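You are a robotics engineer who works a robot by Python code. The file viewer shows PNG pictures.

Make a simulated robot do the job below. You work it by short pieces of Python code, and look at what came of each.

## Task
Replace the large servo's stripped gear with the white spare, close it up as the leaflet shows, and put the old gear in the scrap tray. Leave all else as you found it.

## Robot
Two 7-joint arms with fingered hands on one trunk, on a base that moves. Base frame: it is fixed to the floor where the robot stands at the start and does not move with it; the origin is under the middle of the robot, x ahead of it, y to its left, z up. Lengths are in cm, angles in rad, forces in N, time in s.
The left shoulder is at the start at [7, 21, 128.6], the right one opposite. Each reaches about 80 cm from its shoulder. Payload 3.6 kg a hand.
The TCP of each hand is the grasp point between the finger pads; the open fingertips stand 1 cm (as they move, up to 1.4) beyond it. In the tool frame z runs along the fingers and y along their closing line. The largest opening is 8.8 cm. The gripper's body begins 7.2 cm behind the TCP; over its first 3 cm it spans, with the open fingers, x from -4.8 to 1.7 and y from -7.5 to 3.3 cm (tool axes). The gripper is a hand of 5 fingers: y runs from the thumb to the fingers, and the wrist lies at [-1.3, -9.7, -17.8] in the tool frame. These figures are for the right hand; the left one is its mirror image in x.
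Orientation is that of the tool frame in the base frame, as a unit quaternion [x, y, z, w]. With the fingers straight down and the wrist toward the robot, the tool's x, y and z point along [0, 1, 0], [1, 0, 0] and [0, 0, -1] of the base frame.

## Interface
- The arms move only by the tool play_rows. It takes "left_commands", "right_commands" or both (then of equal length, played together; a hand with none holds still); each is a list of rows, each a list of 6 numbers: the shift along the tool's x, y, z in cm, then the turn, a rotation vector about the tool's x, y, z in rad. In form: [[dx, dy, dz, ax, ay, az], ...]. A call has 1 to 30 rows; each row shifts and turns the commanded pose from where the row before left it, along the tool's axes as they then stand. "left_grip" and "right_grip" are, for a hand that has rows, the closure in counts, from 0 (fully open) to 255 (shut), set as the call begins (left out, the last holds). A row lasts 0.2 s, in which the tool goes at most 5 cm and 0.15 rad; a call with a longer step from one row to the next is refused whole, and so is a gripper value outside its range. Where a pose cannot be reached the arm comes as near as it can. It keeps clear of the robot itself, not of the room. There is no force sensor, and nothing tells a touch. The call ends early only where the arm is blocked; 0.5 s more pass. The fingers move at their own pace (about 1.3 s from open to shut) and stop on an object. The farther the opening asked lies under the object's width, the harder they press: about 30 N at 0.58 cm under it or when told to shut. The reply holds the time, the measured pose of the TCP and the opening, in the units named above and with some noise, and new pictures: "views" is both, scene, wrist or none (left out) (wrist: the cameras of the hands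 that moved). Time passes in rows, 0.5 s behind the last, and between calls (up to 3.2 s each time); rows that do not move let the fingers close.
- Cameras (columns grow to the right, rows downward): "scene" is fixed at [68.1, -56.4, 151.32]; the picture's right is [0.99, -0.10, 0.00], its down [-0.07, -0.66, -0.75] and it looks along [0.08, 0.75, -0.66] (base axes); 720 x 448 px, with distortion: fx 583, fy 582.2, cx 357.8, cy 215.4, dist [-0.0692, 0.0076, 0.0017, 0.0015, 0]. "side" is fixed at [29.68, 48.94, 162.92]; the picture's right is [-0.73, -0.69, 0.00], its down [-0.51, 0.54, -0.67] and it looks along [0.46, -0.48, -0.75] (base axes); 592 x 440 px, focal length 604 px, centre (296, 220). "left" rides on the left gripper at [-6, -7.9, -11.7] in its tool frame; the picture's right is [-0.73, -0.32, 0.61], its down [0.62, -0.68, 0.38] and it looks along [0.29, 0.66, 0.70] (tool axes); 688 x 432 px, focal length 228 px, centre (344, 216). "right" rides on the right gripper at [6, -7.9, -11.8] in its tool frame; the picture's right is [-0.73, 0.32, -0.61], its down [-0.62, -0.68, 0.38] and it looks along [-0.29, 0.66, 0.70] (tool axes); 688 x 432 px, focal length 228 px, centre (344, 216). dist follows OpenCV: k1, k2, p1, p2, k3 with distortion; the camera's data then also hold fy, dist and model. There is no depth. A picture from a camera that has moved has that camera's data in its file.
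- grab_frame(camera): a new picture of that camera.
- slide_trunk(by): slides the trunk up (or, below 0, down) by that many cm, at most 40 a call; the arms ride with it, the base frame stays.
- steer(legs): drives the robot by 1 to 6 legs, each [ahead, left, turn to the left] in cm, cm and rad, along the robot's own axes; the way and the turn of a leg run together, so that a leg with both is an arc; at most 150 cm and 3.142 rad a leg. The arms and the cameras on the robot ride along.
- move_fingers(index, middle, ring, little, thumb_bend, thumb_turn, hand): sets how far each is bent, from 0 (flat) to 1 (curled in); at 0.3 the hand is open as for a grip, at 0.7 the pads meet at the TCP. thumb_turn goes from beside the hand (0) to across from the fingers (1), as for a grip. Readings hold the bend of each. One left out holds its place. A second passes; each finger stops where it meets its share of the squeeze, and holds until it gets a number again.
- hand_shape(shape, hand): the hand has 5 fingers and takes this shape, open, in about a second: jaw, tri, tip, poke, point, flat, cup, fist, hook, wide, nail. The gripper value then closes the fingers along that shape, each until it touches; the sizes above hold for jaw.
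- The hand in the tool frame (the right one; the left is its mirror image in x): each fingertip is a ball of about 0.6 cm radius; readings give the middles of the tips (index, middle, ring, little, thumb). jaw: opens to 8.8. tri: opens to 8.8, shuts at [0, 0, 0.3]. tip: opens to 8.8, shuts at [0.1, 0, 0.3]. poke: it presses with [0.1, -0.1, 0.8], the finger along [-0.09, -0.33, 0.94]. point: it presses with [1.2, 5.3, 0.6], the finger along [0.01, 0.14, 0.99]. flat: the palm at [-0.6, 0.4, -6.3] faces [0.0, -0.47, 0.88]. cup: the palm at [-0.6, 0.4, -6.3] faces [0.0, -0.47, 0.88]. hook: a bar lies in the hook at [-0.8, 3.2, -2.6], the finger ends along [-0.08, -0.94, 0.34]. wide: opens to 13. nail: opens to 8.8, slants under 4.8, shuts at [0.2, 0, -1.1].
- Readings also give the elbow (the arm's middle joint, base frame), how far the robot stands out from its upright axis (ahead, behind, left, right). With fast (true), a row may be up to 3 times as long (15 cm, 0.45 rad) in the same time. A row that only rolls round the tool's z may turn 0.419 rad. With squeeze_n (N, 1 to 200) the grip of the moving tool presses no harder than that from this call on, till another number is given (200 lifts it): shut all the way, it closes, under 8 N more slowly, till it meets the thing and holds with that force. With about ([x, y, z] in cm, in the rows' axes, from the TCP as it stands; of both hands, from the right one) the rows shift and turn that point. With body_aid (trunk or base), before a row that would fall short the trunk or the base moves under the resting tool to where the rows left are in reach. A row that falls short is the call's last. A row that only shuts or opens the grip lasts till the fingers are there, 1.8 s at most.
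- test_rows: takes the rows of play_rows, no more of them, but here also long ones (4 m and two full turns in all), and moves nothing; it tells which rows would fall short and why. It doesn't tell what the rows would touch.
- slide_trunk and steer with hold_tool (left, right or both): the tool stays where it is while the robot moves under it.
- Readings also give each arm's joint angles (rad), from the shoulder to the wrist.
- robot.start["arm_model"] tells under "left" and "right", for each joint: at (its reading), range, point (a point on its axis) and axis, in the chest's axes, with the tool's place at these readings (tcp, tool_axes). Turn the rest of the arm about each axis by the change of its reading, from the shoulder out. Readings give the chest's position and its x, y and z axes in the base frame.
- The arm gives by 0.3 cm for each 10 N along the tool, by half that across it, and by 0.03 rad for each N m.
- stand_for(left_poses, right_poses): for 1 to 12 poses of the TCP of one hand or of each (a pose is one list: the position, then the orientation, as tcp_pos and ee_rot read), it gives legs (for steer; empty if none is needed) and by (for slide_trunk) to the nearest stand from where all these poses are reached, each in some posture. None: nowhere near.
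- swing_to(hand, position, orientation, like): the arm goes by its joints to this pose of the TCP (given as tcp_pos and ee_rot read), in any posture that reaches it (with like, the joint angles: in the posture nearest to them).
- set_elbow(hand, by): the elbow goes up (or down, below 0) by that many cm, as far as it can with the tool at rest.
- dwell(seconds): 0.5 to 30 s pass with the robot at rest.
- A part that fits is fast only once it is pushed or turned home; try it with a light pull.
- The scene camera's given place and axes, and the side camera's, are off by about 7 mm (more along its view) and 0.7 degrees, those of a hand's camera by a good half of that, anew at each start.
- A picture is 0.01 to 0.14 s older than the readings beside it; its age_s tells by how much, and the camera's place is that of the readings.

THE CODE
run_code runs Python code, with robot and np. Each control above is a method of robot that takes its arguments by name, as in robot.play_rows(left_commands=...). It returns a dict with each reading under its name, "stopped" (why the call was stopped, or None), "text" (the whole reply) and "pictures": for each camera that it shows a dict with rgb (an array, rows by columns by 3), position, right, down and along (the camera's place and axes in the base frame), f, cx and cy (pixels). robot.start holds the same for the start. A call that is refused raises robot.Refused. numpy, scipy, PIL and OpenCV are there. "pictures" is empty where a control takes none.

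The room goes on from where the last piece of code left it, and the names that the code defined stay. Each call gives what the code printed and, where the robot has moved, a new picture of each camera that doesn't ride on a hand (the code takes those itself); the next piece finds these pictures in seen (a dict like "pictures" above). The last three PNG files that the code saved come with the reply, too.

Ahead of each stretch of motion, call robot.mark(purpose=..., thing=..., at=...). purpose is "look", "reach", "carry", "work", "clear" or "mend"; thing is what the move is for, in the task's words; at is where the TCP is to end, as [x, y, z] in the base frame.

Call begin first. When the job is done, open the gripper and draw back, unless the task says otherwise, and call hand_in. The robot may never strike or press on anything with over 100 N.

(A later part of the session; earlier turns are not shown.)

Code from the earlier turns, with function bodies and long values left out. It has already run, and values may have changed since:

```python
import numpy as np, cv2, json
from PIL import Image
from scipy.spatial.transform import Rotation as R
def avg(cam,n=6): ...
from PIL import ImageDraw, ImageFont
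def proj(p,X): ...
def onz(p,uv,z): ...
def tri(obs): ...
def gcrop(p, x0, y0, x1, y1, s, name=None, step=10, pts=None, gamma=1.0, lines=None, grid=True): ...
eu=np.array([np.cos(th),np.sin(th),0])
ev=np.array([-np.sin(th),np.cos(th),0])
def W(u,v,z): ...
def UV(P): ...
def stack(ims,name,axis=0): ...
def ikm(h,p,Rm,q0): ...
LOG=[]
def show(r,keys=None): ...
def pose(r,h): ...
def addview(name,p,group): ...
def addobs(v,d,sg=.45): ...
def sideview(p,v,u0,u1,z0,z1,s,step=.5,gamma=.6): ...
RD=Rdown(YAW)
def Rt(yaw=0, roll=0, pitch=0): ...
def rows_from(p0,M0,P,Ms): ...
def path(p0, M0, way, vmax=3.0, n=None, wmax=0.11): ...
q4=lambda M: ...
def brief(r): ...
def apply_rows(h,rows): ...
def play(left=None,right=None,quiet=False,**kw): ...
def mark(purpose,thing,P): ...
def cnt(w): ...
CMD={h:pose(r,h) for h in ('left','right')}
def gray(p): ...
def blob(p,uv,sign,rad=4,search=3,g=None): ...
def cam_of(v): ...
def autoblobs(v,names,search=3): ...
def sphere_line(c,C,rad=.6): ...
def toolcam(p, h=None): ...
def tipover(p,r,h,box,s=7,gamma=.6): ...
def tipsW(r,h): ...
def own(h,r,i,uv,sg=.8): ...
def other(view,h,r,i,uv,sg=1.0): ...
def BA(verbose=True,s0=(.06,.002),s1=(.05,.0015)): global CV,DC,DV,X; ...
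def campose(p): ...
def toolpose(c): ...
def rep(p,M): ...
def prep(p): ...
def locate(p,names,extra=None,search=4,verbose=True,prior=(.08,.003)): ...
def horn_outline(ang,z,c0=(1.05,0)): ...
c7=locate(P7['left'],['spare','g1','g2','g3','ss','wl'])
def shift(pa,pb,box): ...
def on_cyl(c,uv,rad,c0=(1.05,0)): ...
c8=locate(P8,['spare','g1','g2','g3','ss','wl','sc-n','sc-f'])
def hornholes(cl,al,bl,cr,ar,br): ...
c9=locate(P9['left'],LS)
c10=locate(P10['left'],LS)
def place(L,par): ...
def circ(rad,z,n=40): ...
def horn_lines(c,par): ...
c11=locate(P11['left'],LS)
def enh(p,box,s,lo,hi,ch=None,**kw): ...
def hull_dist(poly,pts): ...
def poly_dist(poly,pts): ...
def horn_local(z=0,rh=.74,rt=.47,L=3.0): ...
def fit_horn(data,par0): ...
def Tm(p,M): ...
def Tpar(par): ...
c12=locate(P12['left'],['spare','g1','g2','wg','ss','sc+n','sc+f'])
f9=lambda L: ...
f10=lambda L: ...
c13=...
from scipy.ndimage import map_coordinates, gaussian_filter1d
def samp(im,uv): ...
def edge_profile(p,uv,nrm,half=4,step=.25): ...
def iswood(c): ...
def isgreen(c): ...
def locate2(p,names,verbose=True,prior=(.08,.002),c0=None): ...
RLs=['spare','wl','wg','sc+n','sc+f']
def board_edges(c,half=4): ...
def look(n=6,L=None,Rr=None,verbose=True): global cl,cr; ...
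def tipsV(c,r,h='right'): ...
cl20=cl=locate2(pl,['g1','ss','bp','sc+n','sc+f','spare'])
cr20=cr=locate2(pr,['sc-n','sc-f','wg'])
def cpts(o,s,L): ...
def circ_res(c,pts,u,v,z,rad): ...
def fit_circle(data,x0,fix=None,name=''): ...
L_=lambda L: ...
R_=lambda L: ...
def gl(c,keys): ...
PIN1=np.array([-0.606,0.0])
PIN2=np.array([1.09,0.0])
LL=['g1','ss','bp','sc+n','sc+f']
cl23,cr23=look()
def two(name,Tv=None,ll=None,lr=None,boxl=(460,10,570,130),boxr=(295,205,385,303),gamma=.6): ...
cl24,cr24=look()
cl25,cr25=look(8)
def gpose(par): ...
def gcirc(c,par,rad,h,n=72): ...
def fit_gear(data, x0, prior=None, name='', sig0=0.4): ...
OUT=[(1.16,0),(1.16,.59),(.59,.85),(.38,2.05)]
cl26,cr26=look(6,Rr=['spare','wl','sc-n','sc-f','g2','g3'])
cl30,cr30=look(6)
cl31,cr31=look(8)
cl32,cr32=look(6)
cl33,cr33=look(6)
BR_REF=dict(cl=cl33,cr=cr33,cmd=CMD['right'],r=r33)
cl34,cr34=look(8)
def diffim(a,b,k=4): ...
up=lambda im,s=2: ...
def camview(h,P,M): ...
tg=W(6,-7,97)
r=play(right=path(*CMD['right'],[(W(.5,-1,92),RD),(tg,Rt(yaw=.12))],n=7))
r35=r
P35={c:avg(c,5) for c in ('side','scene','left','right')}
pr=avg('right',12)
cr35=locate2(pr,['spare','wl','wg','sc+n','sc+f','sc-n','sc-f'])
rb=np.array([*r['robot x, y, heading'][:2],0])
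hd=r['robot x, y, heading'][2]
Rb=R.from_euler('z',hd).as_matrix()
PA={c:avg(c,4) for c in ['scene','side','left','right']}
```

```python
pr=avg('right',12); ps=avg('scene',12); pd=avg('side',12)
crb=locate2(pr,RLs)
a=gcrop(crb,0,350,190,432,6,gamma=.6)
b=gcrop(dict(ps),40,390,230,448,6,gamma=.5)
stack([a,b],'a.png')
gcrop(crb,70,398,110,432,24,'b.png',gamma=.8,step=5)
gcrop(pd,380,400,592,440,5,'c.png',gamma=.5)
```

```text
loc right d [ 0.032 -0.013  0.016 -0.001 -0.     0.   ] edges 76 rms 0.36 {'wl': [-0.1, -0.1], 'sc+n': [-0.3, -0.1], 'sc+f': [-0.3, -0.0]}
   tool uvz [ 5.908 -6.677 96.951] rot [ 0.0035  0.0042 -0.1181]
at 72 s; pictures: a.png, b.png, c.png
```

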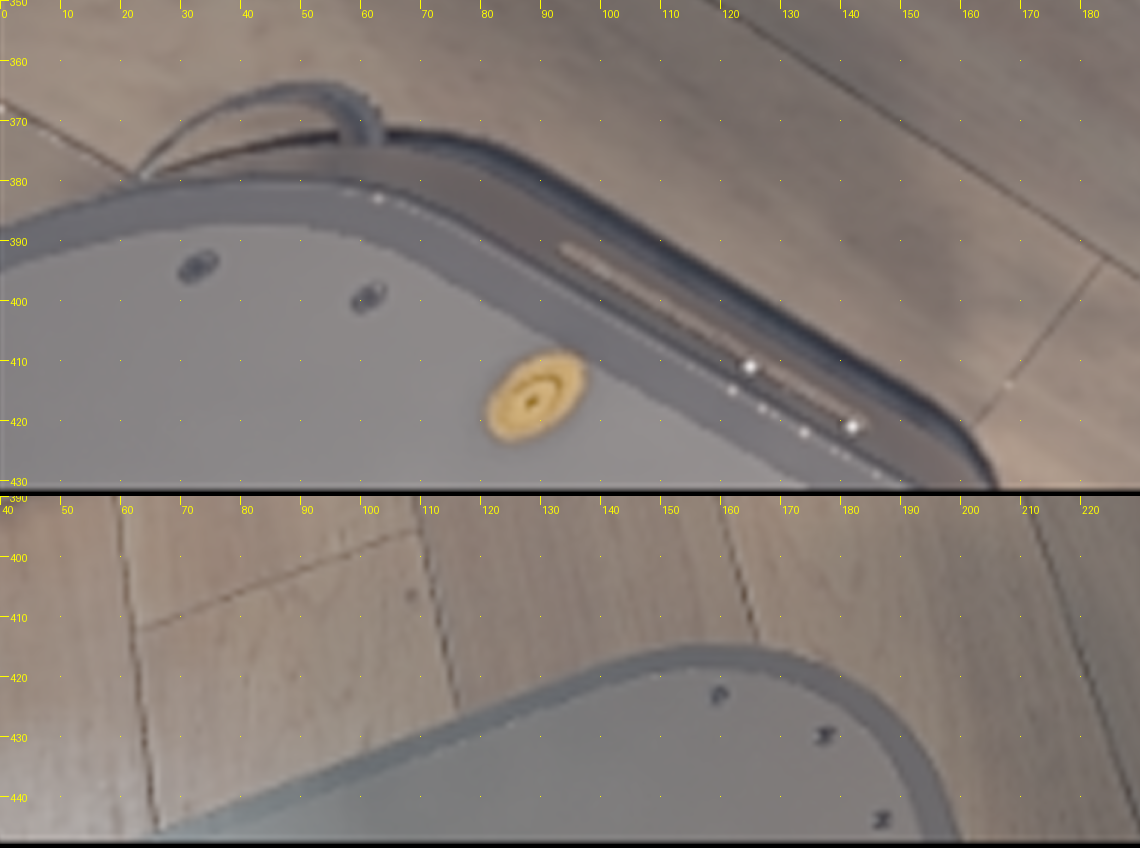

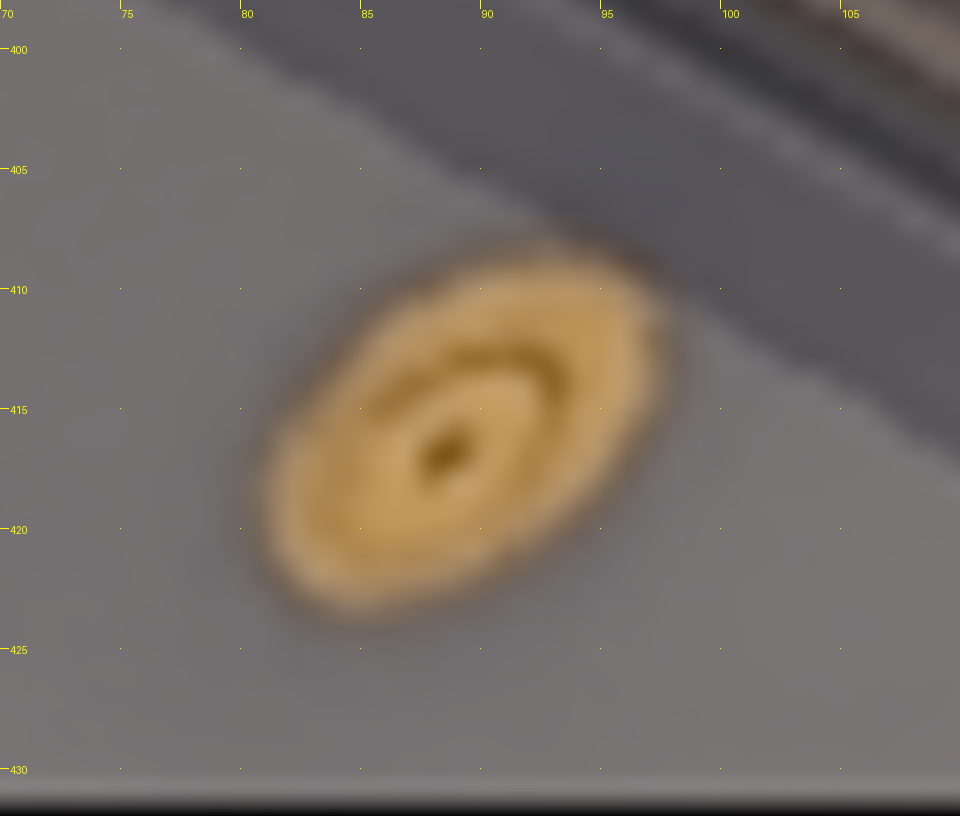

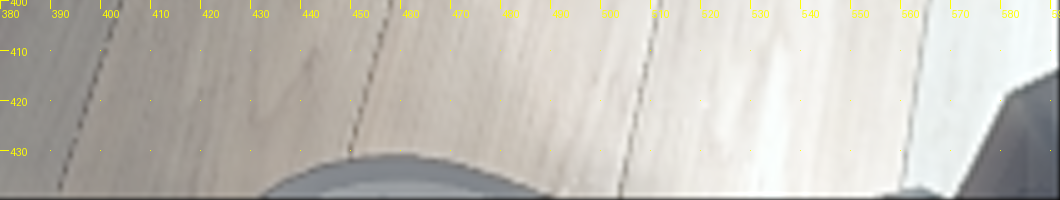

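```python
sc=dict(CV['scene0'],rgb=ps['rgb'],rgbf=ps['rgbf'])
for a_,b_ in [((33,394.3),(177.4,429.8)),((61.3,399.5),(187,443.8)),((33,394.3),(160,423)),((61.3,399.5),(177.4,429.8))]:
    Xp,e=tri([(crb,np.array(a_)-.0),(sc,np.array(b_))]); print(Xp.round(2),UV(Xp).round(2),e)
print(robot.start.keys())
print(robot.start['text'][:3000])
```

```text
[32.01 16.33 24.03] [ -7.36 -32.09  24.03] [ 0.2 -0.1 -0.4  0. ]
[34.71 12.41 24.17] [ -2.76 -30.88  24.17] [ 0.2 -0.2 -0.5  0. ]
[32.11 16.02 27.71] [ -7.04 -32.1   27.71] [-4.9  4.  13.9  0.1]
[35.49 12.44 30.62] [ -2.52 -30.13  30.62] [-2.6  2.2  6.8 -0.2]
dict_keys(['stopped', 'text', 'time', 'left_tcp_pos', 'left_ee_rot', 'left_grip_width', 'left_shape', 'left_bend', 'left_fingertips', 'left_joint angles', 'left_elbow', 'right_tcp_pos', 'right_ee_rot', 'right_grip_width', 'right_shape', 'right_bend', 'right_fingertips', 'right_joint angles', 'right_elbow', 'trunk travel left (down, up)', 'robot x, y, heading', 'stands out', 'chest position', 'chest axes', 'pictures', 'arm_model'])
time: 0.0
left_tcp_pos: [38.22, 31.15, 102.86]
left_ee_rot: [0.707, 0.707, 0.0, 0.0]
left_grip_width: 8.76
left_shape: jaw
left_bend: [0.3, 0.3, 0.3, 0.3, 0.3, 0.97]
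left_fingertips: [[-0.46, 4.88, 0.23], [0.93, 5.01, 0.32], [2.27, 4.94, 0.01], [3.61, 4.73, -1.6], [-0.06, -5.02, 0.11]]
left_joint angles: [-0.553, 1.307, 0.312, 2.468, 0.749, -1.147, 0.883]
left_elbow: [5.66, 51.15, 120.89]
right_tcp_pos: [56.82, -1.81, 103.92]
right_ee_rot: [0.707, 0.707, -0.002, 0.0]
right_grip_width: 8.74
right_shape: jaw
right_bend: [0.3, 0.3, 0.3, 0.3, 0.3, 0.97]
right_fingertips: [[0.49, 4.97, 0.25], [-0.93, 4.99, 0.28], [-2.34, 5.02, -0.02], [-3.52, 4.76, -1.65], [0.02, -5.07, 0.02]]
right_joint angles: [1.333, 0.396, -1.484, 1.682, -2.412, 1.408, -1.82]
right_elbow: [35.86, -30.18, 121.59]
trunk travel left (down, up): [-82.2, 11.8]
robot x, y, heading: [0.19, -0.0, 0.001]
stands out: [63.2, 26.7, 58.5, 36.2]
chest position: [0.33, 0.22, 128.67]
chest axes: [[1.0, 0.0, -0.0023], [0.0, 1.0, -0.0011], [0.0023, 0.0011, 1.0]]
at 72 s; pictures: none, as the robot has not moved
```

```python
GB=onz(crb,(89.3,416.0),24.6); print('brass on deck',GB.round(2),UV(GB).round(2))
seenT=set()
for r in LOG:
    if r['time'] in seenT: continue
    seenT.add(r['time'])
    if r['right_shape']=='tri':
        T=np.array(r['right_fingertips']); p,M=pose(r,'right')
        print(r['time'],'w',r['right_grip_width'],T[0],T[1],T[4],'bend',[r['right_bend'][i] for i in (0,1,4,5)],UV(p).round(2),R.from_matrix(RD.T@M).as_rotvec().round(3))
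ims=[stack]
a=[gcrop(c,470,30,560,130,4.2,gamma=.6,grid=False) for c in (cl30,cl31,cl32,cl33,cl34)]
b=[gcrop(c,295,210,385,300,4.2,gamma=.6,grid=False) for c in (cr30,cr31,cr32,cr33,cr34)]
A=np.concatenate([np.array(x) for x in a],1);B=np.concatenate([np.array(x) for x in b],1)
stack([A,B],'a.png')
```

```text
brass on deck [36.91  6.2  24.6 ] [  3.82 -30.91  24.6 ]
5.5 w 8.62 [0.71 4.89 0.24] [-0.67  5.    0.28] [ 0.02 -5.07  0.02] bend [0.31, 0.3, 0.33, 0.97] [ 3.44  6.45 96.98] [ 0.002 -0.001 -0.003]
6.4 w 5.68 [0.7  3.41 0.39] [-0.68  3.4   0.22] [ 0.01 -3.41  0.26] bend [0.45, 0.44, 0.45, 0.99] [ 4.1   6.18 97.01] [ 0.002 -0.004  0.   ]
8.3 w 5.62 [0.7  3.41 0.39] [-0.68  3.4   0.22] [ 0.01 -3.41  0.26] bend [0.44, 0.44, 0.45, 0.99] [10.    6.24 97.09] [ 0.002 -0.001 -0.004]
12.1 w 5.62 [0.7  3.41 0.39] [-0.68  3.4   0.22] [ 0.01 -3.41  0.26] bend [0.44, 0.44, 0.45, 0.99] [23.81  1.09 95.85] [ 0.003  0.    -0.004]
15.1 w 5.62 [0.7  3.41 0.39] [-0.68  3.4   0.22] [ 0.01 -3.41  0.26] bend [0.44, 0.44, 0.45, 0.99] [23.81  1.12 95.87] [ 0.003  0.    -0.004]
16.5 w 5.62 [0.7  3.41 0.39] [-0.68  3.4   0.22] [ 0.01 -3.41  0.26] bend [0.44, 0.44, 0.45, 0.99] [23.8   1.1  95.88] [ 0.003  0.    -0.004]
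18.4 w 5.62 [0.7  3.41 0.39] [-0.68  3.4   0.22] [ 0.01 -3.41  0.26] bend [0.44, 0.44, 0.45, 0.99] [23.77  1.11 95.89] [ 0.002 -0.001 -0.004]
20.9 w 5.62 [0.7  3.41 0.39] [-0.68  3.4   0.22] [ 0.01 -3.41  0.26] bend [0.44, 0.44, 0.45, 0.99] [23.8   1.1  95.89] [ 0.003  0.    -0.004]
22.2 w 5.62 [0.7  3.41 0.39] [-0.68  3.4   0.22] [ 0.01 -3.41  0.26] bend [0.44, 0.44, 0.45, 0.99] [23.79  1.08 95.89] [ 0.003  0.    -0.004]
23.5 w 5.62 [0.7  3.41 0.39] [-0.68  3.4   0.22] [ 0.01 -3.41  0.26] bend [0.44, 0.44, 0.45, 0.99] [23.78  1.11 95.88] [ 0.003  0.    -0.004]
25.2 w 5.62 [0.7  3.41 0.39] [-0.68  3.4   0.22] [ 0.01 -3.41  0.26] bend [0.44, 0.44, 0.45, 0.99] [23.8   1.1  95.86] [ 0.003  0.    -0.004]
29.5 w 5.62 [0.7  3.41 0.39] [-0.68  3.4   0.22] [ 0.01 -3.41  0.26] bend [0.44, 0.44, 0.45, 0.99] [ 0.08  0.38 91.  ] [0.003 0.    0.007]
31.5 w 5.62 [0.7  3.41 0.39] [-0.68  3.4   0.22] [ 0.01 -3.41  0.26] bend [0.44, 0.44, 0.45, 0.99] [ 0.09  0.36 91.05] [0.003 0.    0.007]
34.5 w 5.62 [0.7  3.41 0.39] [-0.68  3.4   0.22] [ 0.01 -3.41  0.26] bend [0.44, 0.44, 0.45, 0.99] [ 0.09  0.39 91.04] [0.003 0.    0.007]
36.0 w 5.62 [0.7  3.41 0.39] [-0.68  3.4   0.22] [ 0.01 -3.41  0.26] bend [0.44, 0.44, 0.45, 0.99] [-0.02  0.02 87.08] [-0.001 -0.002  0.   ]
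37.7 w 3.1 [0.69 2.13 0.32] [-0.75  2.11  0.24] [ 0.   -2.33  0.16] bend [0.56, 0.57, 0.55, 1.0] [ 0.16 -0.14 87.1 ] [-0.001 -0.002  0.   ]
38.6 w 3.08 [0.69 2.13 0.32] [-0.88  2.18  0.28] [ 0.   -2.33  0.16] bend [0.57, 0.57, 0.55, 1.0] [ 0.    0.03 87.1 ] [ 0.    -0.003  0.   ]
40.0 w 2.73 [0.72 1.98 0.35] [-0.82  1.94  0.28] [ 0.15 -2.35  0.28] bend [0.57, 0.57, 0.55, 1.0] [ 0.02 -0.07 87.72] [-0.004 -0.002  0.   ]
41.7 w 2.88 [0.81 1.91 0.47] [-0.65  2.    0.33] [ 0.02 -2.41  0.26] bend [0.57, 0.57, 0.55, 1.0] [-0.05 -0.16 92.37] [-0.004 -0.002  0.   ]
44.6 w 2.91 [0.81 1.91 0.47] [-0.65  2.    0.33] [ 0.05 -2.36  0.25] bend [0.57, 0.57, 0.55, 1.0] [15.24  6.09 82.6 ] [-0.001 -0.002  0.   ]
46.3 w 4.75 [0.69 2.92 0.44] [-0.66  2.92  0.38] [ 0.03 -3.09  0.25] bend [0.48, 0.49, 0.47, 1.0] [15.22  6.11 82.59] [-0.001 -0.002  0.   ]
49.0 w 4.75 [0.69 2.92 0.44] [-0.66  2.92  0.38] [ 0.03 -3.09  0.25] bend [0.48, 0.49, 0.47, 1.0] [ 1.06 -0.1  91.7 ] [-0.002 -0.003  0.   ]
50.4 w 1.83 [0.75 1.56 0.43] [-0.78  1.6   0.32] [-0.02 -1.59  0.29] bend [0.6, 0.61, 0.62, 1.0] [ 1.07 -0.08 88.25] [-0.001 -0.002  0.   ]
51.7 w 0.52 [0.75 0.66 0.26] [-0.81  0.57  0.15] [-0.04 -0.91  0.15] bend [0.7, 0.7, 0.67, 1.0] [ 1.19 -0.11 88.29] [-0.001 -0.002  0.   ]
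53.3 w 0.37 [0.75 0.54 0.31] [-0.81  0.57  0.15] [ 0.08 -0.74  0.2 ] bend [0.7, 0.71, 0.68, 1.0] [ 1.1  -0.08 89.64] [-0.001 -0.002  0.   ]
55.9 w 0.31 [0.72 0.5  0.29] [-0.75  0.5   0.25] [ 0.08 -0.74  0.2 ] bend [0.7, 0.7, 0.68, 1.0] [ 8.98 -6.13 82.02] [-0.001 -0.002  0.   ]
57.3 w 2.09 [0.78 1.66 0.22] [-0.79  1.62  0.28] [ 0.02 -1.62  0.19] bend [0.61, 0.62, 0.61, 1.0] [ 8.97 -6.11 82.04] [-0.001 -0.002  0.   ]
60.0 w 2.1 [0.78 1.66 0.22] [-0.79  1.62  0.28] [ 0.02 -1.62  0.19] bend [0.61, 0.62, 0.61, 1.0] [-0.49 -0.08 88.61] [-0.002 -0.003  0.   ]
61.2 w 2.1 [0.78 1.66 0.22] [-0.79  1.62  0.28] [ 0.02 -1.62  0.19] bend [0.61, 0.62, 0.61, 1.0] [-0.59 -0.01 87.28] [-0.001 -0.002  0.   ]
62.7 w 1.13 [0.71 0.89 0.23] [-0.82  1.07  0.37] [ 0.07 -1.19  0.17] bend [0.69, 0.65, 0.65, 1.0] [-0.51  0.03 87.27] [ 0.004  0.002 -0.003]
64.7 w 0.63 [0.7  0.84 0.26] [-0.66  0.87  0.26] [ 0.01 -0.63  0.14] bend [0.69, 0.68, 0.67, 1.0] [-0.71  0.18 89.26] [ 0.004 -0.001  0.   ]
66.5 w 3.52 [0.68 2.49 0.26] [-0.7   2.37  0.31] [-0.07 -2.45  0.17] bend [0.54, 0.54, 0.54, 1.0] [-0.73  0.04 86.48] [0.006 0.001 0.   ]
67.9 w 1.53 [0.8  1.24 0.35] [-0.73  1.27  0.39] [-0.05 -1.71  0.39] bend [0.64, 0.64, 0.61, 1.0] [-0.59  0.03 86.47] [0.006 0.001 0.   ]
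69.8 w 0.27 [0.73 0.69 0.36] [-0.64  0.75  0.45] [-0.04 -0.85  0.23] bend [0.68, 0.68, 0.68, 1.0] [-0.58  0.12 88.58] [0.006 0.001 0.   ]
72.3 w 0.16 [0.73 0.69 0.36] [-0.75  0.58  0.3 ] [-0.02 -0.85  0.26] bend [0.69, 0.69, 0.69, 1.0] [ 5.87 -6.71 96.96] [ 0.005  0.007 -0.115]
at 72 s; pictures: a.png
```

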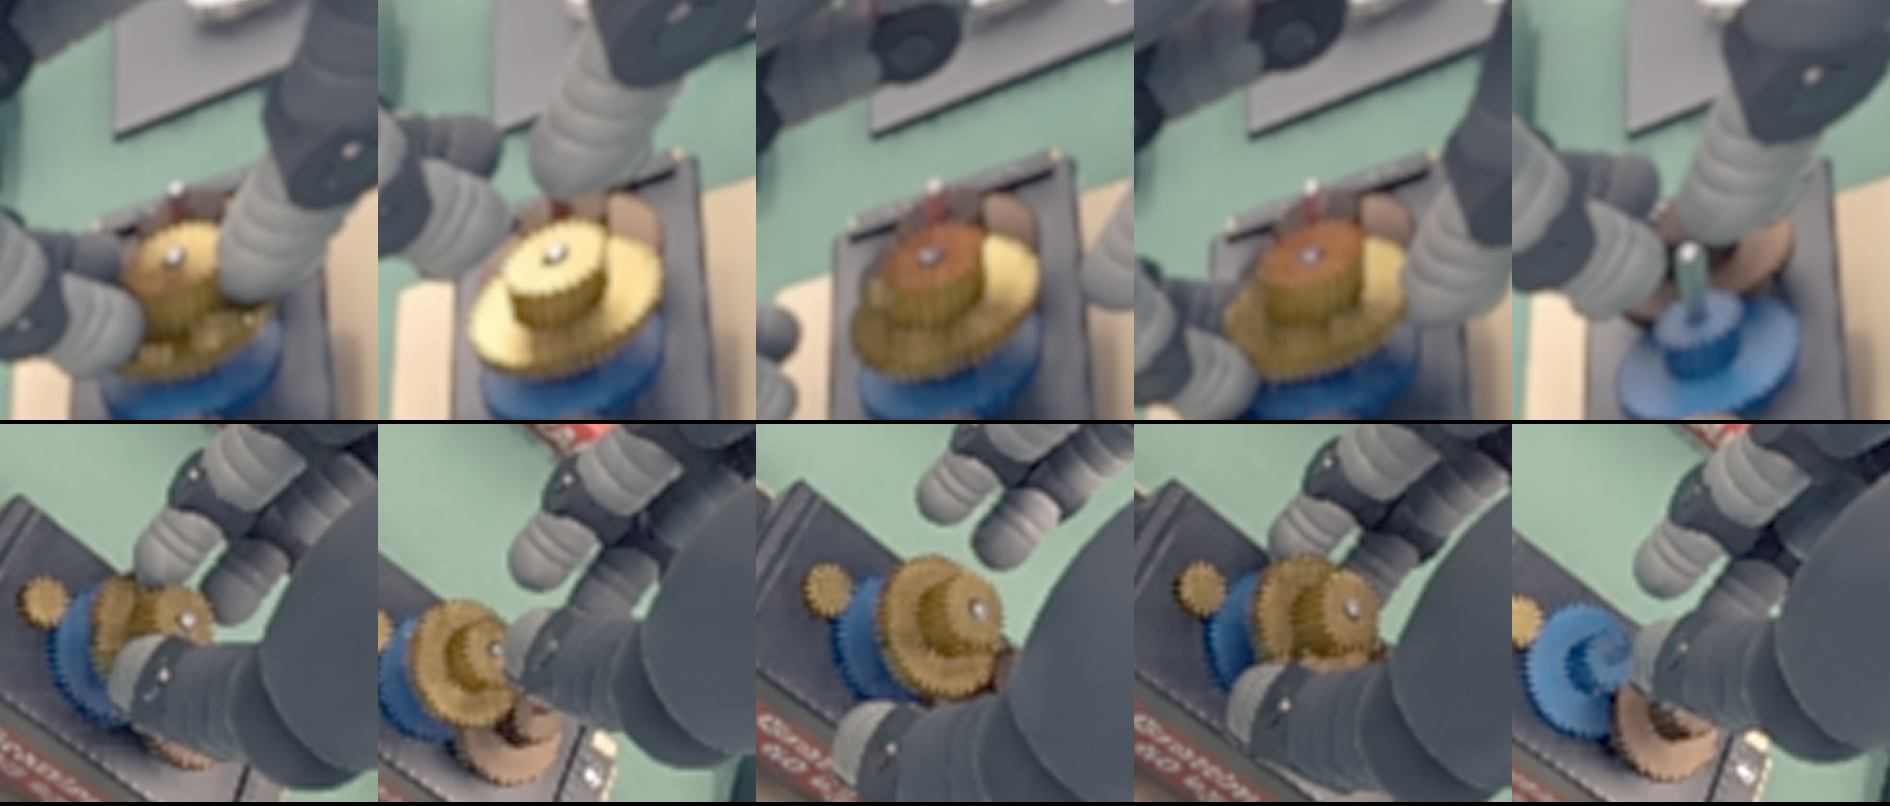

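```python
for nm in ['r7','r8','r9','r10','r11','r12','r13','r14']:
    r=globals()[nm]; T=np.array(r['left_fingertips']); p,M=pose(r,'left')
    print(nm,r['time'],'w',r['left_grip_width'],T[0],T[1],T[4],UV(p).round(2))
cs=[c7,c8,c9,c10,c11,c12,c13]
a=[gcrop(c,300,215,400,315,4.6,gamma=.6,grid=False) for c in cs]
A=np.concatenate([np.array(x) for x in a[:4]],1);B=np.concatenate([np.array(x) for x in a[4:]],1)
stack([A,B],'a.png')
a=[gcrop(c,470,10,560,110,5,gamma=.6,grid=False) for c in (cl23,cl24,cl25)]
b=[gcrop(c,295,210,385,300,5,gamma=.6,grid=False) for c in (cr23,cr24,cr25,cr26)]
stack([np.concatenate([np.array(x) for x in a],1),np.concatenate([np.array(x) for x in b],1)],'b.png')
```

```text
r7 18.4 w 0.53 [-0.88  0.82  0.35] [0.84 0.68 0.25] [-0.15 -1.09  0.24] [ 1.16 -0.01 89.57]
r8 20.9 w 2.74 [-0.72  2.02  0.35] [0.66 1.88 0.33] [ 0.03 -2.09  0.24] [ 1.37 -0.06 88.92]
r9 22.2 w 1.74 [-0.69  1.54  0.22] [0.69 0.97 0.31] [ 0.05 -1.22  0.2 ] [ 1.35 -0.19 89.1 ]
r10 23.5 w 1.25 [-0.66  1.    0.23] [0.69 0.97 0.31] [-0.2  -0.91  0.19] [ 1.43 -0.13 89.24]
r11 25.2 w 0.95 [-0.73  0.78  0.1 ] [0.25 0.96 0.44] [ 0.14 -0.98  0.14] [ 1.33 -0.06 91.61]
r12 29.5 w 1.08 [-0.73  0.78  0.1 ] [0.86 1.03 0.27] [ 0.21 -0.94  0.05] [-12.72   9.38  88.62]
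r13 31.5 w 1.14 [-0.73  0.78  0.1 ] [0.94 1.01 0.16] [ 0.15 -0.94  0.1 ] [-8.88  8.62 80.97]
r14 34.5 w 2.99 [-0.73  2.03  0.4 ] [0.73 2.01 0.3 ] [-0.01 -2.23  0.18] [-12.46   9.54  88.25]
at 72 s; pictures: a.png, b.png
```

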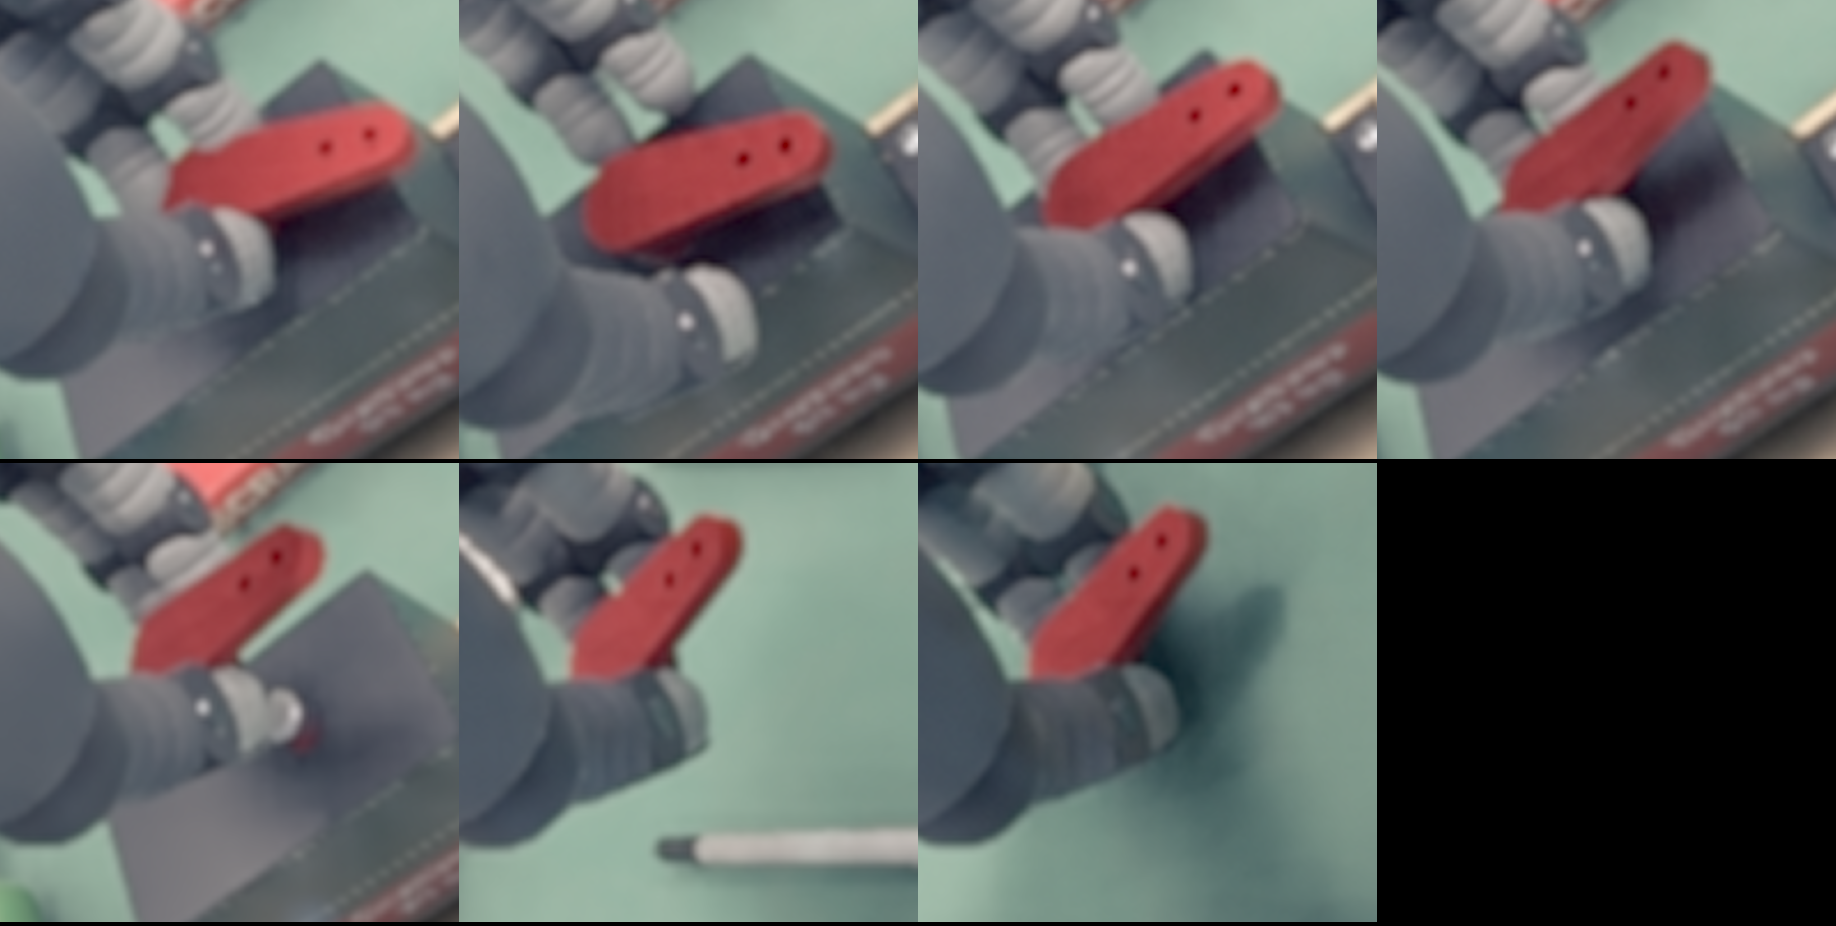

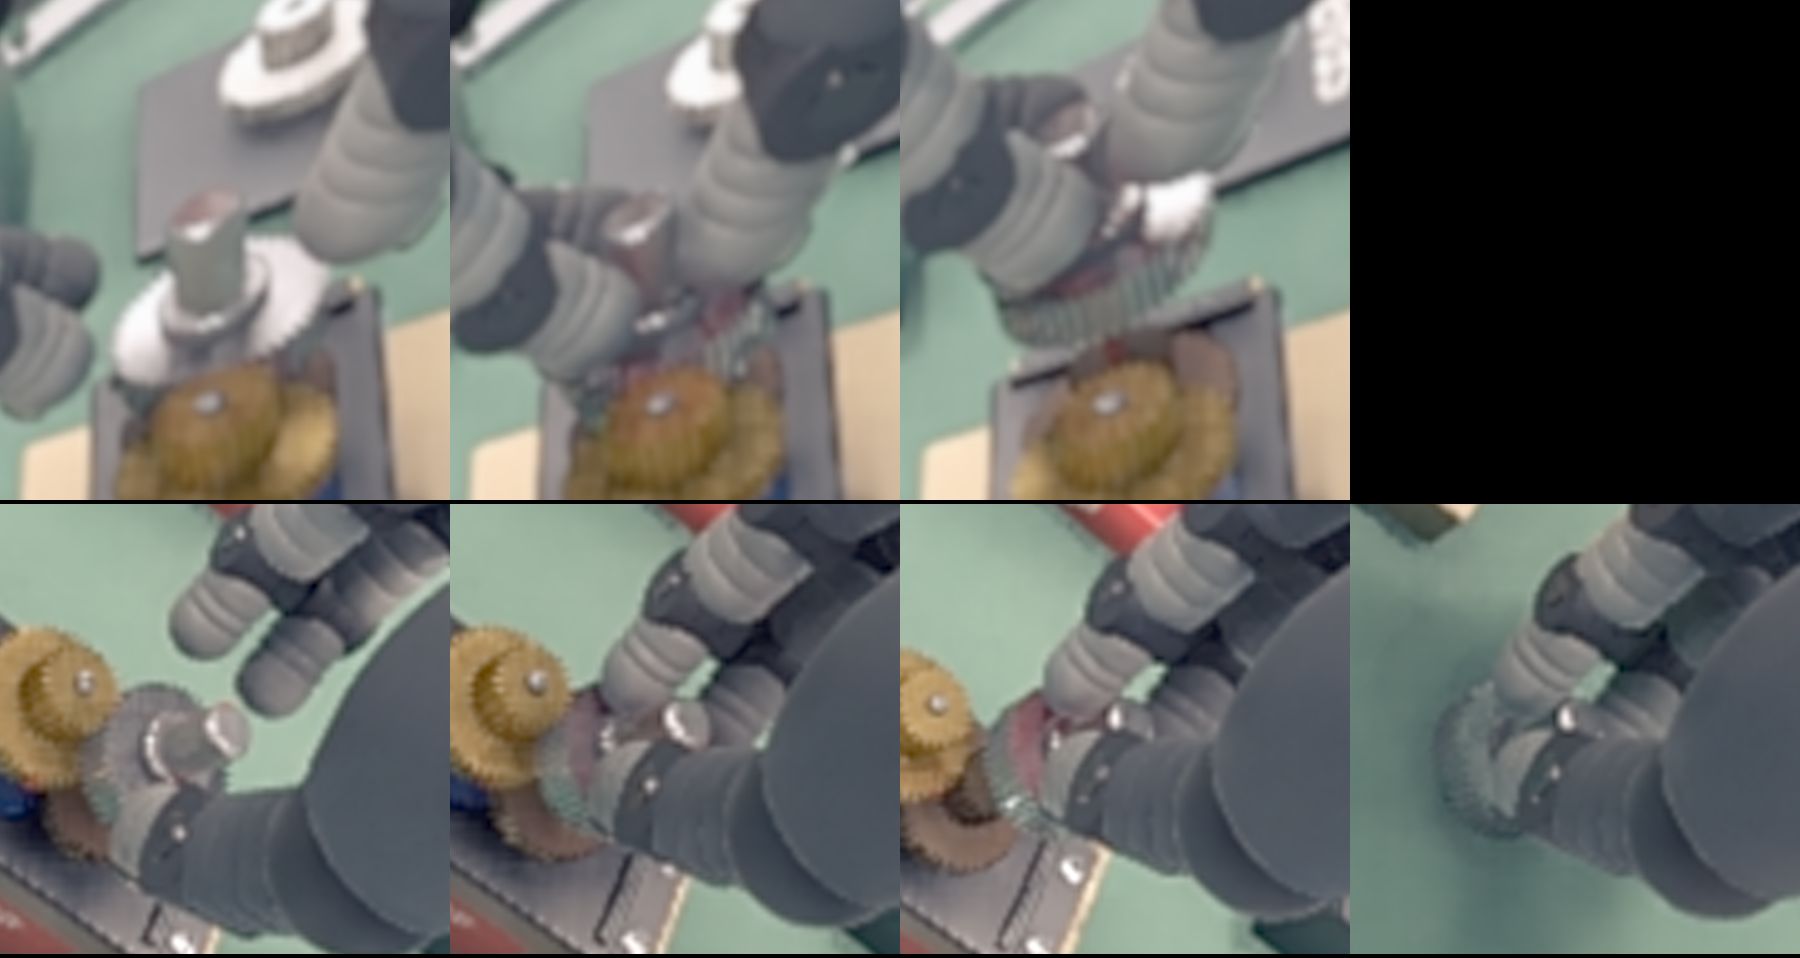

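```python
print(OUT,PIN1,PIN2,LL,RLs)
look(16)
def hc(u,v,z,r,n=60):
    t=np.linspace(0,2*np.pi,n); return np.array([W(u+r*np.cos(a),v+r*np.sin(a),z) for a in t])
L=[hc(1.09,0,85.7,1.22),hc(1.09,0,85.3,1.22),hc(1.09,0,86.5,.6),hc(-.606,0,85.05,1.2),hc(-.606,0,85.85,.6)]
a=gcrop(cl,485,60,550,140,13,gamma=.7,step=5); b=gcrop(cl,485,60,550,140,13,gamma=.7,step=5,lines=[proj(cl,x) for x in L])
stack([a,b],'a.png',1)
a=gcrop(cr,245,185,300,230,16,gamma=.7,step=5); b=gcrop(cr,245,185,300,230,16,gamma=.7,step=5,lines=[proj(cr,x) for x in L])
stack([a,b],'b.png',1)
```

```text
[(1.16, 0), (1.16, 0.59), (0.59, 0.85), (0.38, 2.05)] [-0.606  0.   ] [1.09 0.  ] ['g1', 'ss', 'bp', 'sc+n', 'sc+f'] ['spare', 'wl', 'wg', 'sc+n', 'sc+f']
loc left d [ 0.07  -0.008  0.006  0.001 -0.002 -0.001] edges 80 rms 0.15 {'g1': [-0.0, 0.0], 'ss': [0.2, 0.1], 'bp': [-0.0, 0.3], 'sc+n': [0.9, -0.3], 'sc+f': [0.2, -0.1]}
   tool uvz [-12.343   9.621  88.418] rot [ 0.0011 -0.0032  0.8707]
loc right d [ 0.032 -0.014  0.016 -0.001 -0.     0.   ] edges 76 rms 0.36 {'wl': [-0.1, -0.1], 'sc+n': [-0.3, -0.1], 'sc+f': [-0.3, -0.0]}
   tool uvz [ 5.908 -6.677 96.951] rot [ 0.0035  0.0042 -0.1181]
at 72 s; pictures: a.png, b.png
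```

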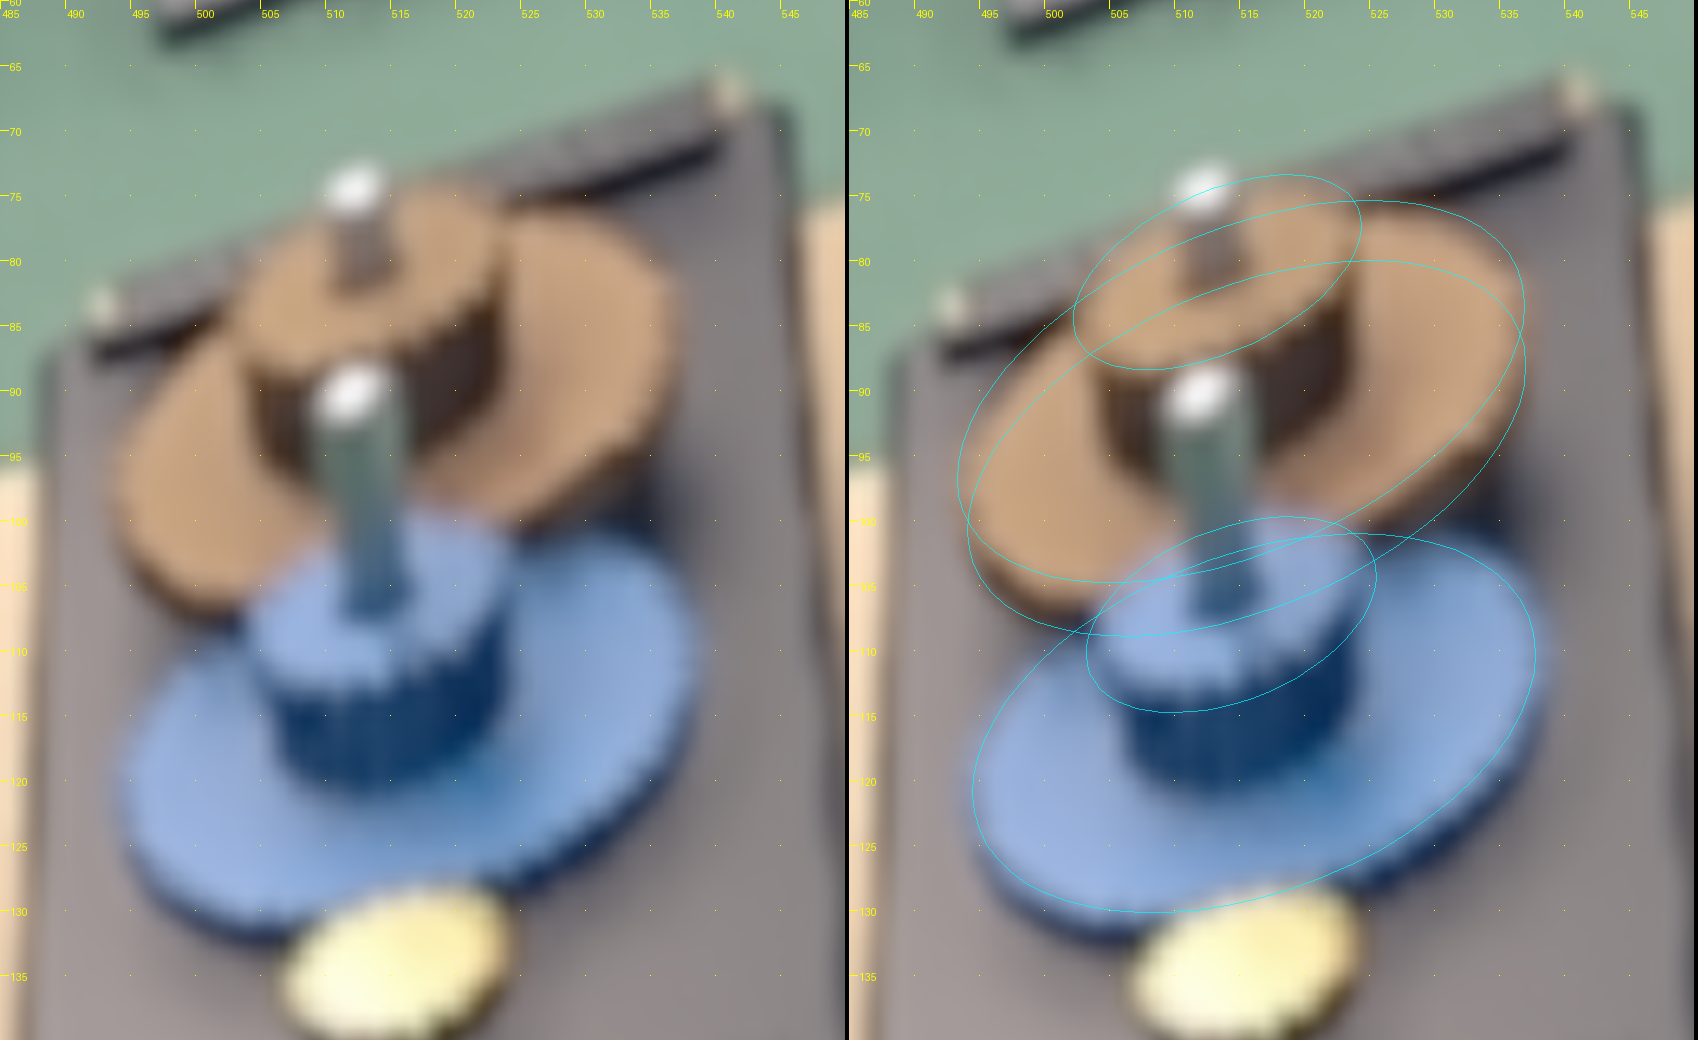

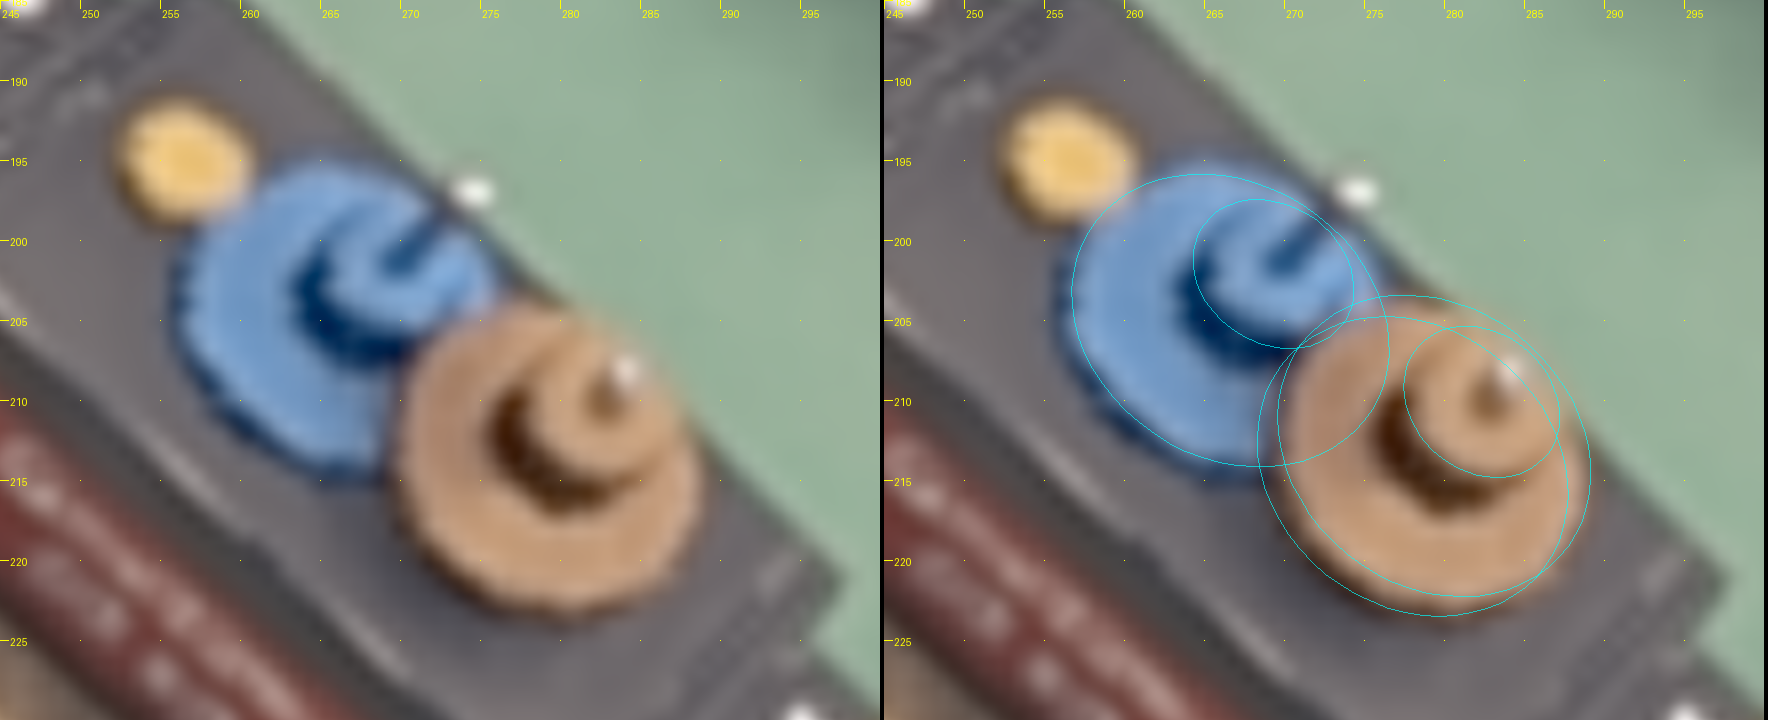

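```python
def prof(c,P3,dirv,span=.6,n=61,ch=(.33,.33,.33)):
    g=c['rgbf']@np.array(ch); s=np.linspace(-span,span,n); uv=proj(c,P3+np.outer(s,dirv))
    return s,map_coordinates(g,[uv[:,1],uv[:,0]],order=3,mode='nearest')
import matplotlib; matplotlib.use('Agg'); import matplotlib.pyplot as plt
fig,ax=plt.subplots(2,3,figsize=(16,9))
cu=UV(cl['position']); print(cu,UV(cr['position']))
def wall(c,u,v,r,zs,angs,ch=(.33,.33,.33)):
    g=c['rgbf']@np.array(ch); out=[]
    for z in zs:
        uv=proj(c,[W(u+r*np.cos(a),v+r*np.sin(a),z) for a in np.radians(angs)]); out.append(map_coordinates(g,[uv[:,1],uv[:,0]],order=3).mean())
    return np.array(out)
zs=np.linspace(84.6,86.2,81)
for A in [np.arange(115,140,2),np.arange(210,235,2)]: ax[0,0].plot(zs,wall(cl,1.09,0,1.22,zs,A))
ax[0,0].set_title('old rim L')
zs2=np.linspace(84.2,85.6,81)
for A in [np.arange(115,150,2),np.arange(205,235,2)]: ax[0,1].plot(zs2,wall(cl,-.606,0,1.22,zs2,A,(1,0,0)))
ax[0,1].set_title('blue rim L')
zs3=np.linspace(85,87,81)
for A in [np.arange(125,150,2),np.arange(200,230,2)]: ax[0,2].plot(zs3,wall(cl,1.09,0,.58,zs3,A))
ax[0,2].set_title('old pinion L')
zs4=np.linspace(84.5,86.5,81)
ax[1,0].plot(zs4,wall(cl,-.606,0,.58,zs4,np.arange(150,220,2))); ax[1,0].set_title('blue pinion L')
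zs5=np.linspace(85.4,87.6,81)
ax[1,1].plot(zs5,wall(BR_REF[0] if isinstance(BR_REF,(tuple,list)) else cl31,-.606,0,1.2,zs5,np.arange(130,220,2),(1,0,0)));ax[1,1].plot(zs5,wall(cl31,-.606,0,1.2,zs5,np.arange(130,220,2),(1,0,0))); ax[1,1].set_title('brass rim L')
ax[1,2].plot(zs5,wall(cl31,-.606,0,.6,zs5,np.arange(130,220,2),(1,0,0))); ax[1,2].set_title('brass pinion L')
for a in ax.ravel(): a.grid()
plt.tight_layout(); plt.savefig('a.png',dpi=90)
a=enh(cl,(485,60,550,140),13,20,130,step=5); b=gcrop(cl31,485,60,550,140,13,gamma=.7,step=5,lines=[proj(cl31,hc(-.606,0,z,r)) for z,r in [(86.39,1.2),(86.0,1.2),(87.19,.62)]])
stack([a,b],'b.png',1)
```

```text
Traceback (most recent call last):
  File "code82", line 5, in <module>
    import matplotlib; matplotlib.use('Agg'); import matplotlib.pyplot as plt
    ^^^^^^^^^^^^^^^^^
ModuleNotFoundError: No module named 'matplotlib'
at 72 s; pictures: none, as the robot has not moved
```

```python
def plot(curves,title='',size=(560,380),tick=.1):
    I=Image.new('RGB',size,'white');Dd=ImageDraw.Draw(I)
    x0=min(c[0].min() for c in curves);x1=max(c[0].max() for c in curves);y0=min(c[1].min() for c in curves);y1=max(c[1].max() for c in curves)
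    fx=lambda x:20+(x-x0)/(x1-x0)*(size[0]-40); fy=lambda y:size[1]-25-(y-y0)/(y1-y0+1e-9)*(size[1]-50)
    for k in range(int(np.ceil(x0/tick)),int(x1/tick)+1):
        Dd.line([(fx(k*tick),20),(fx(k*tick),size[1]-25)],fill=(220,220,220) if k%5 else (150,150,150))
        if k%2==0: Dd.text((fx(k*tick)-10,size[1]-20),'%.1f'%(k*tick),fill='black')
    for c,col in zip(curves,['red','blue','green','black','orange']): Dd.line(list(zip(fx(c[0]),fy(c[1]))),fill=col,width=2)
    Dd.text((5,3),title+'  y %.0f..%.0f'%(y0,y1),fill='black'); return I
def wall(c,u,v,r,zs,angs,ch=(.33,.33,.33)):
    g=c['rgbf']@np.array(ch); out=[]
    for z in zs:
        uv=proj(c,[W(u+r*np.cos(a),v+r*np.sin(a),z) for a in np.radians(angs)]); out.append(map_coordinates(g,[uv[:,1],uv[:,0]],order=3).mean())
    return zs,np.array(out)
def grid(ims,name,nc=3):
    rows=[np.concatenate([np.array(i) for i in ims[k:k+nc]],1) for k in range(0,len(ims),nc)]; stack(rows,name)
print(UV(cl['position']),UV(cr['position']))
ls=np.linspace
ims=[plot([wall(cl,1.09,0,1.22,ls(84.6,86.2,81),A) for A in [np.arange(115,140,2),np.arange(210,235,2)]],'old rim'),
plot([wall(cl,-.606,0,1.22,ls(84.2,85.6,71),A,(1,0,0)) for A in [np.arange(115,150,2),np.arange(205,235,2)]],'blue rim'),
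plot([wall(cl,1.09,0,.58,ls(85,87,81),A) for A in [np.arange(125,150,2),np.arange(200,230,2)]],'old pinion'),
plot([wall(cl,-.606,0,.58,ls(84.5,86.5,81),np.arange(150,220,2))],'blue pinion'),
plot([wall(cl31,-.606,0,1.2,ls(85.4,87,81),np.arange(130,220,2),(1,0,0))],'brass rim'),
plot([wall(cl31,-.606,0,.6,ls(85.8,87.6,81),np.arange(130,220,2),(1,0,0))],'brass pinion')]
grid(ims,'a.png')
a=enh(cl,(485,60,550,140),13,20,130,step=5); b=gcrop(cl31,485,60,550,140,13,gamma=.7,step=5,lines=[proj(cl31,hc(-.606,0,z,r)) for z,r in [(86.39,1.2),(86.0,1.2),(87.19,.62)]])
stack([a,b],'b.png',1)
```

```text
[-14.75869676  -0.89884209 100.53290627] [  0.84625148 -15.62216497 109.28208523]
at 72 s; pictures: a.png, b.png
```

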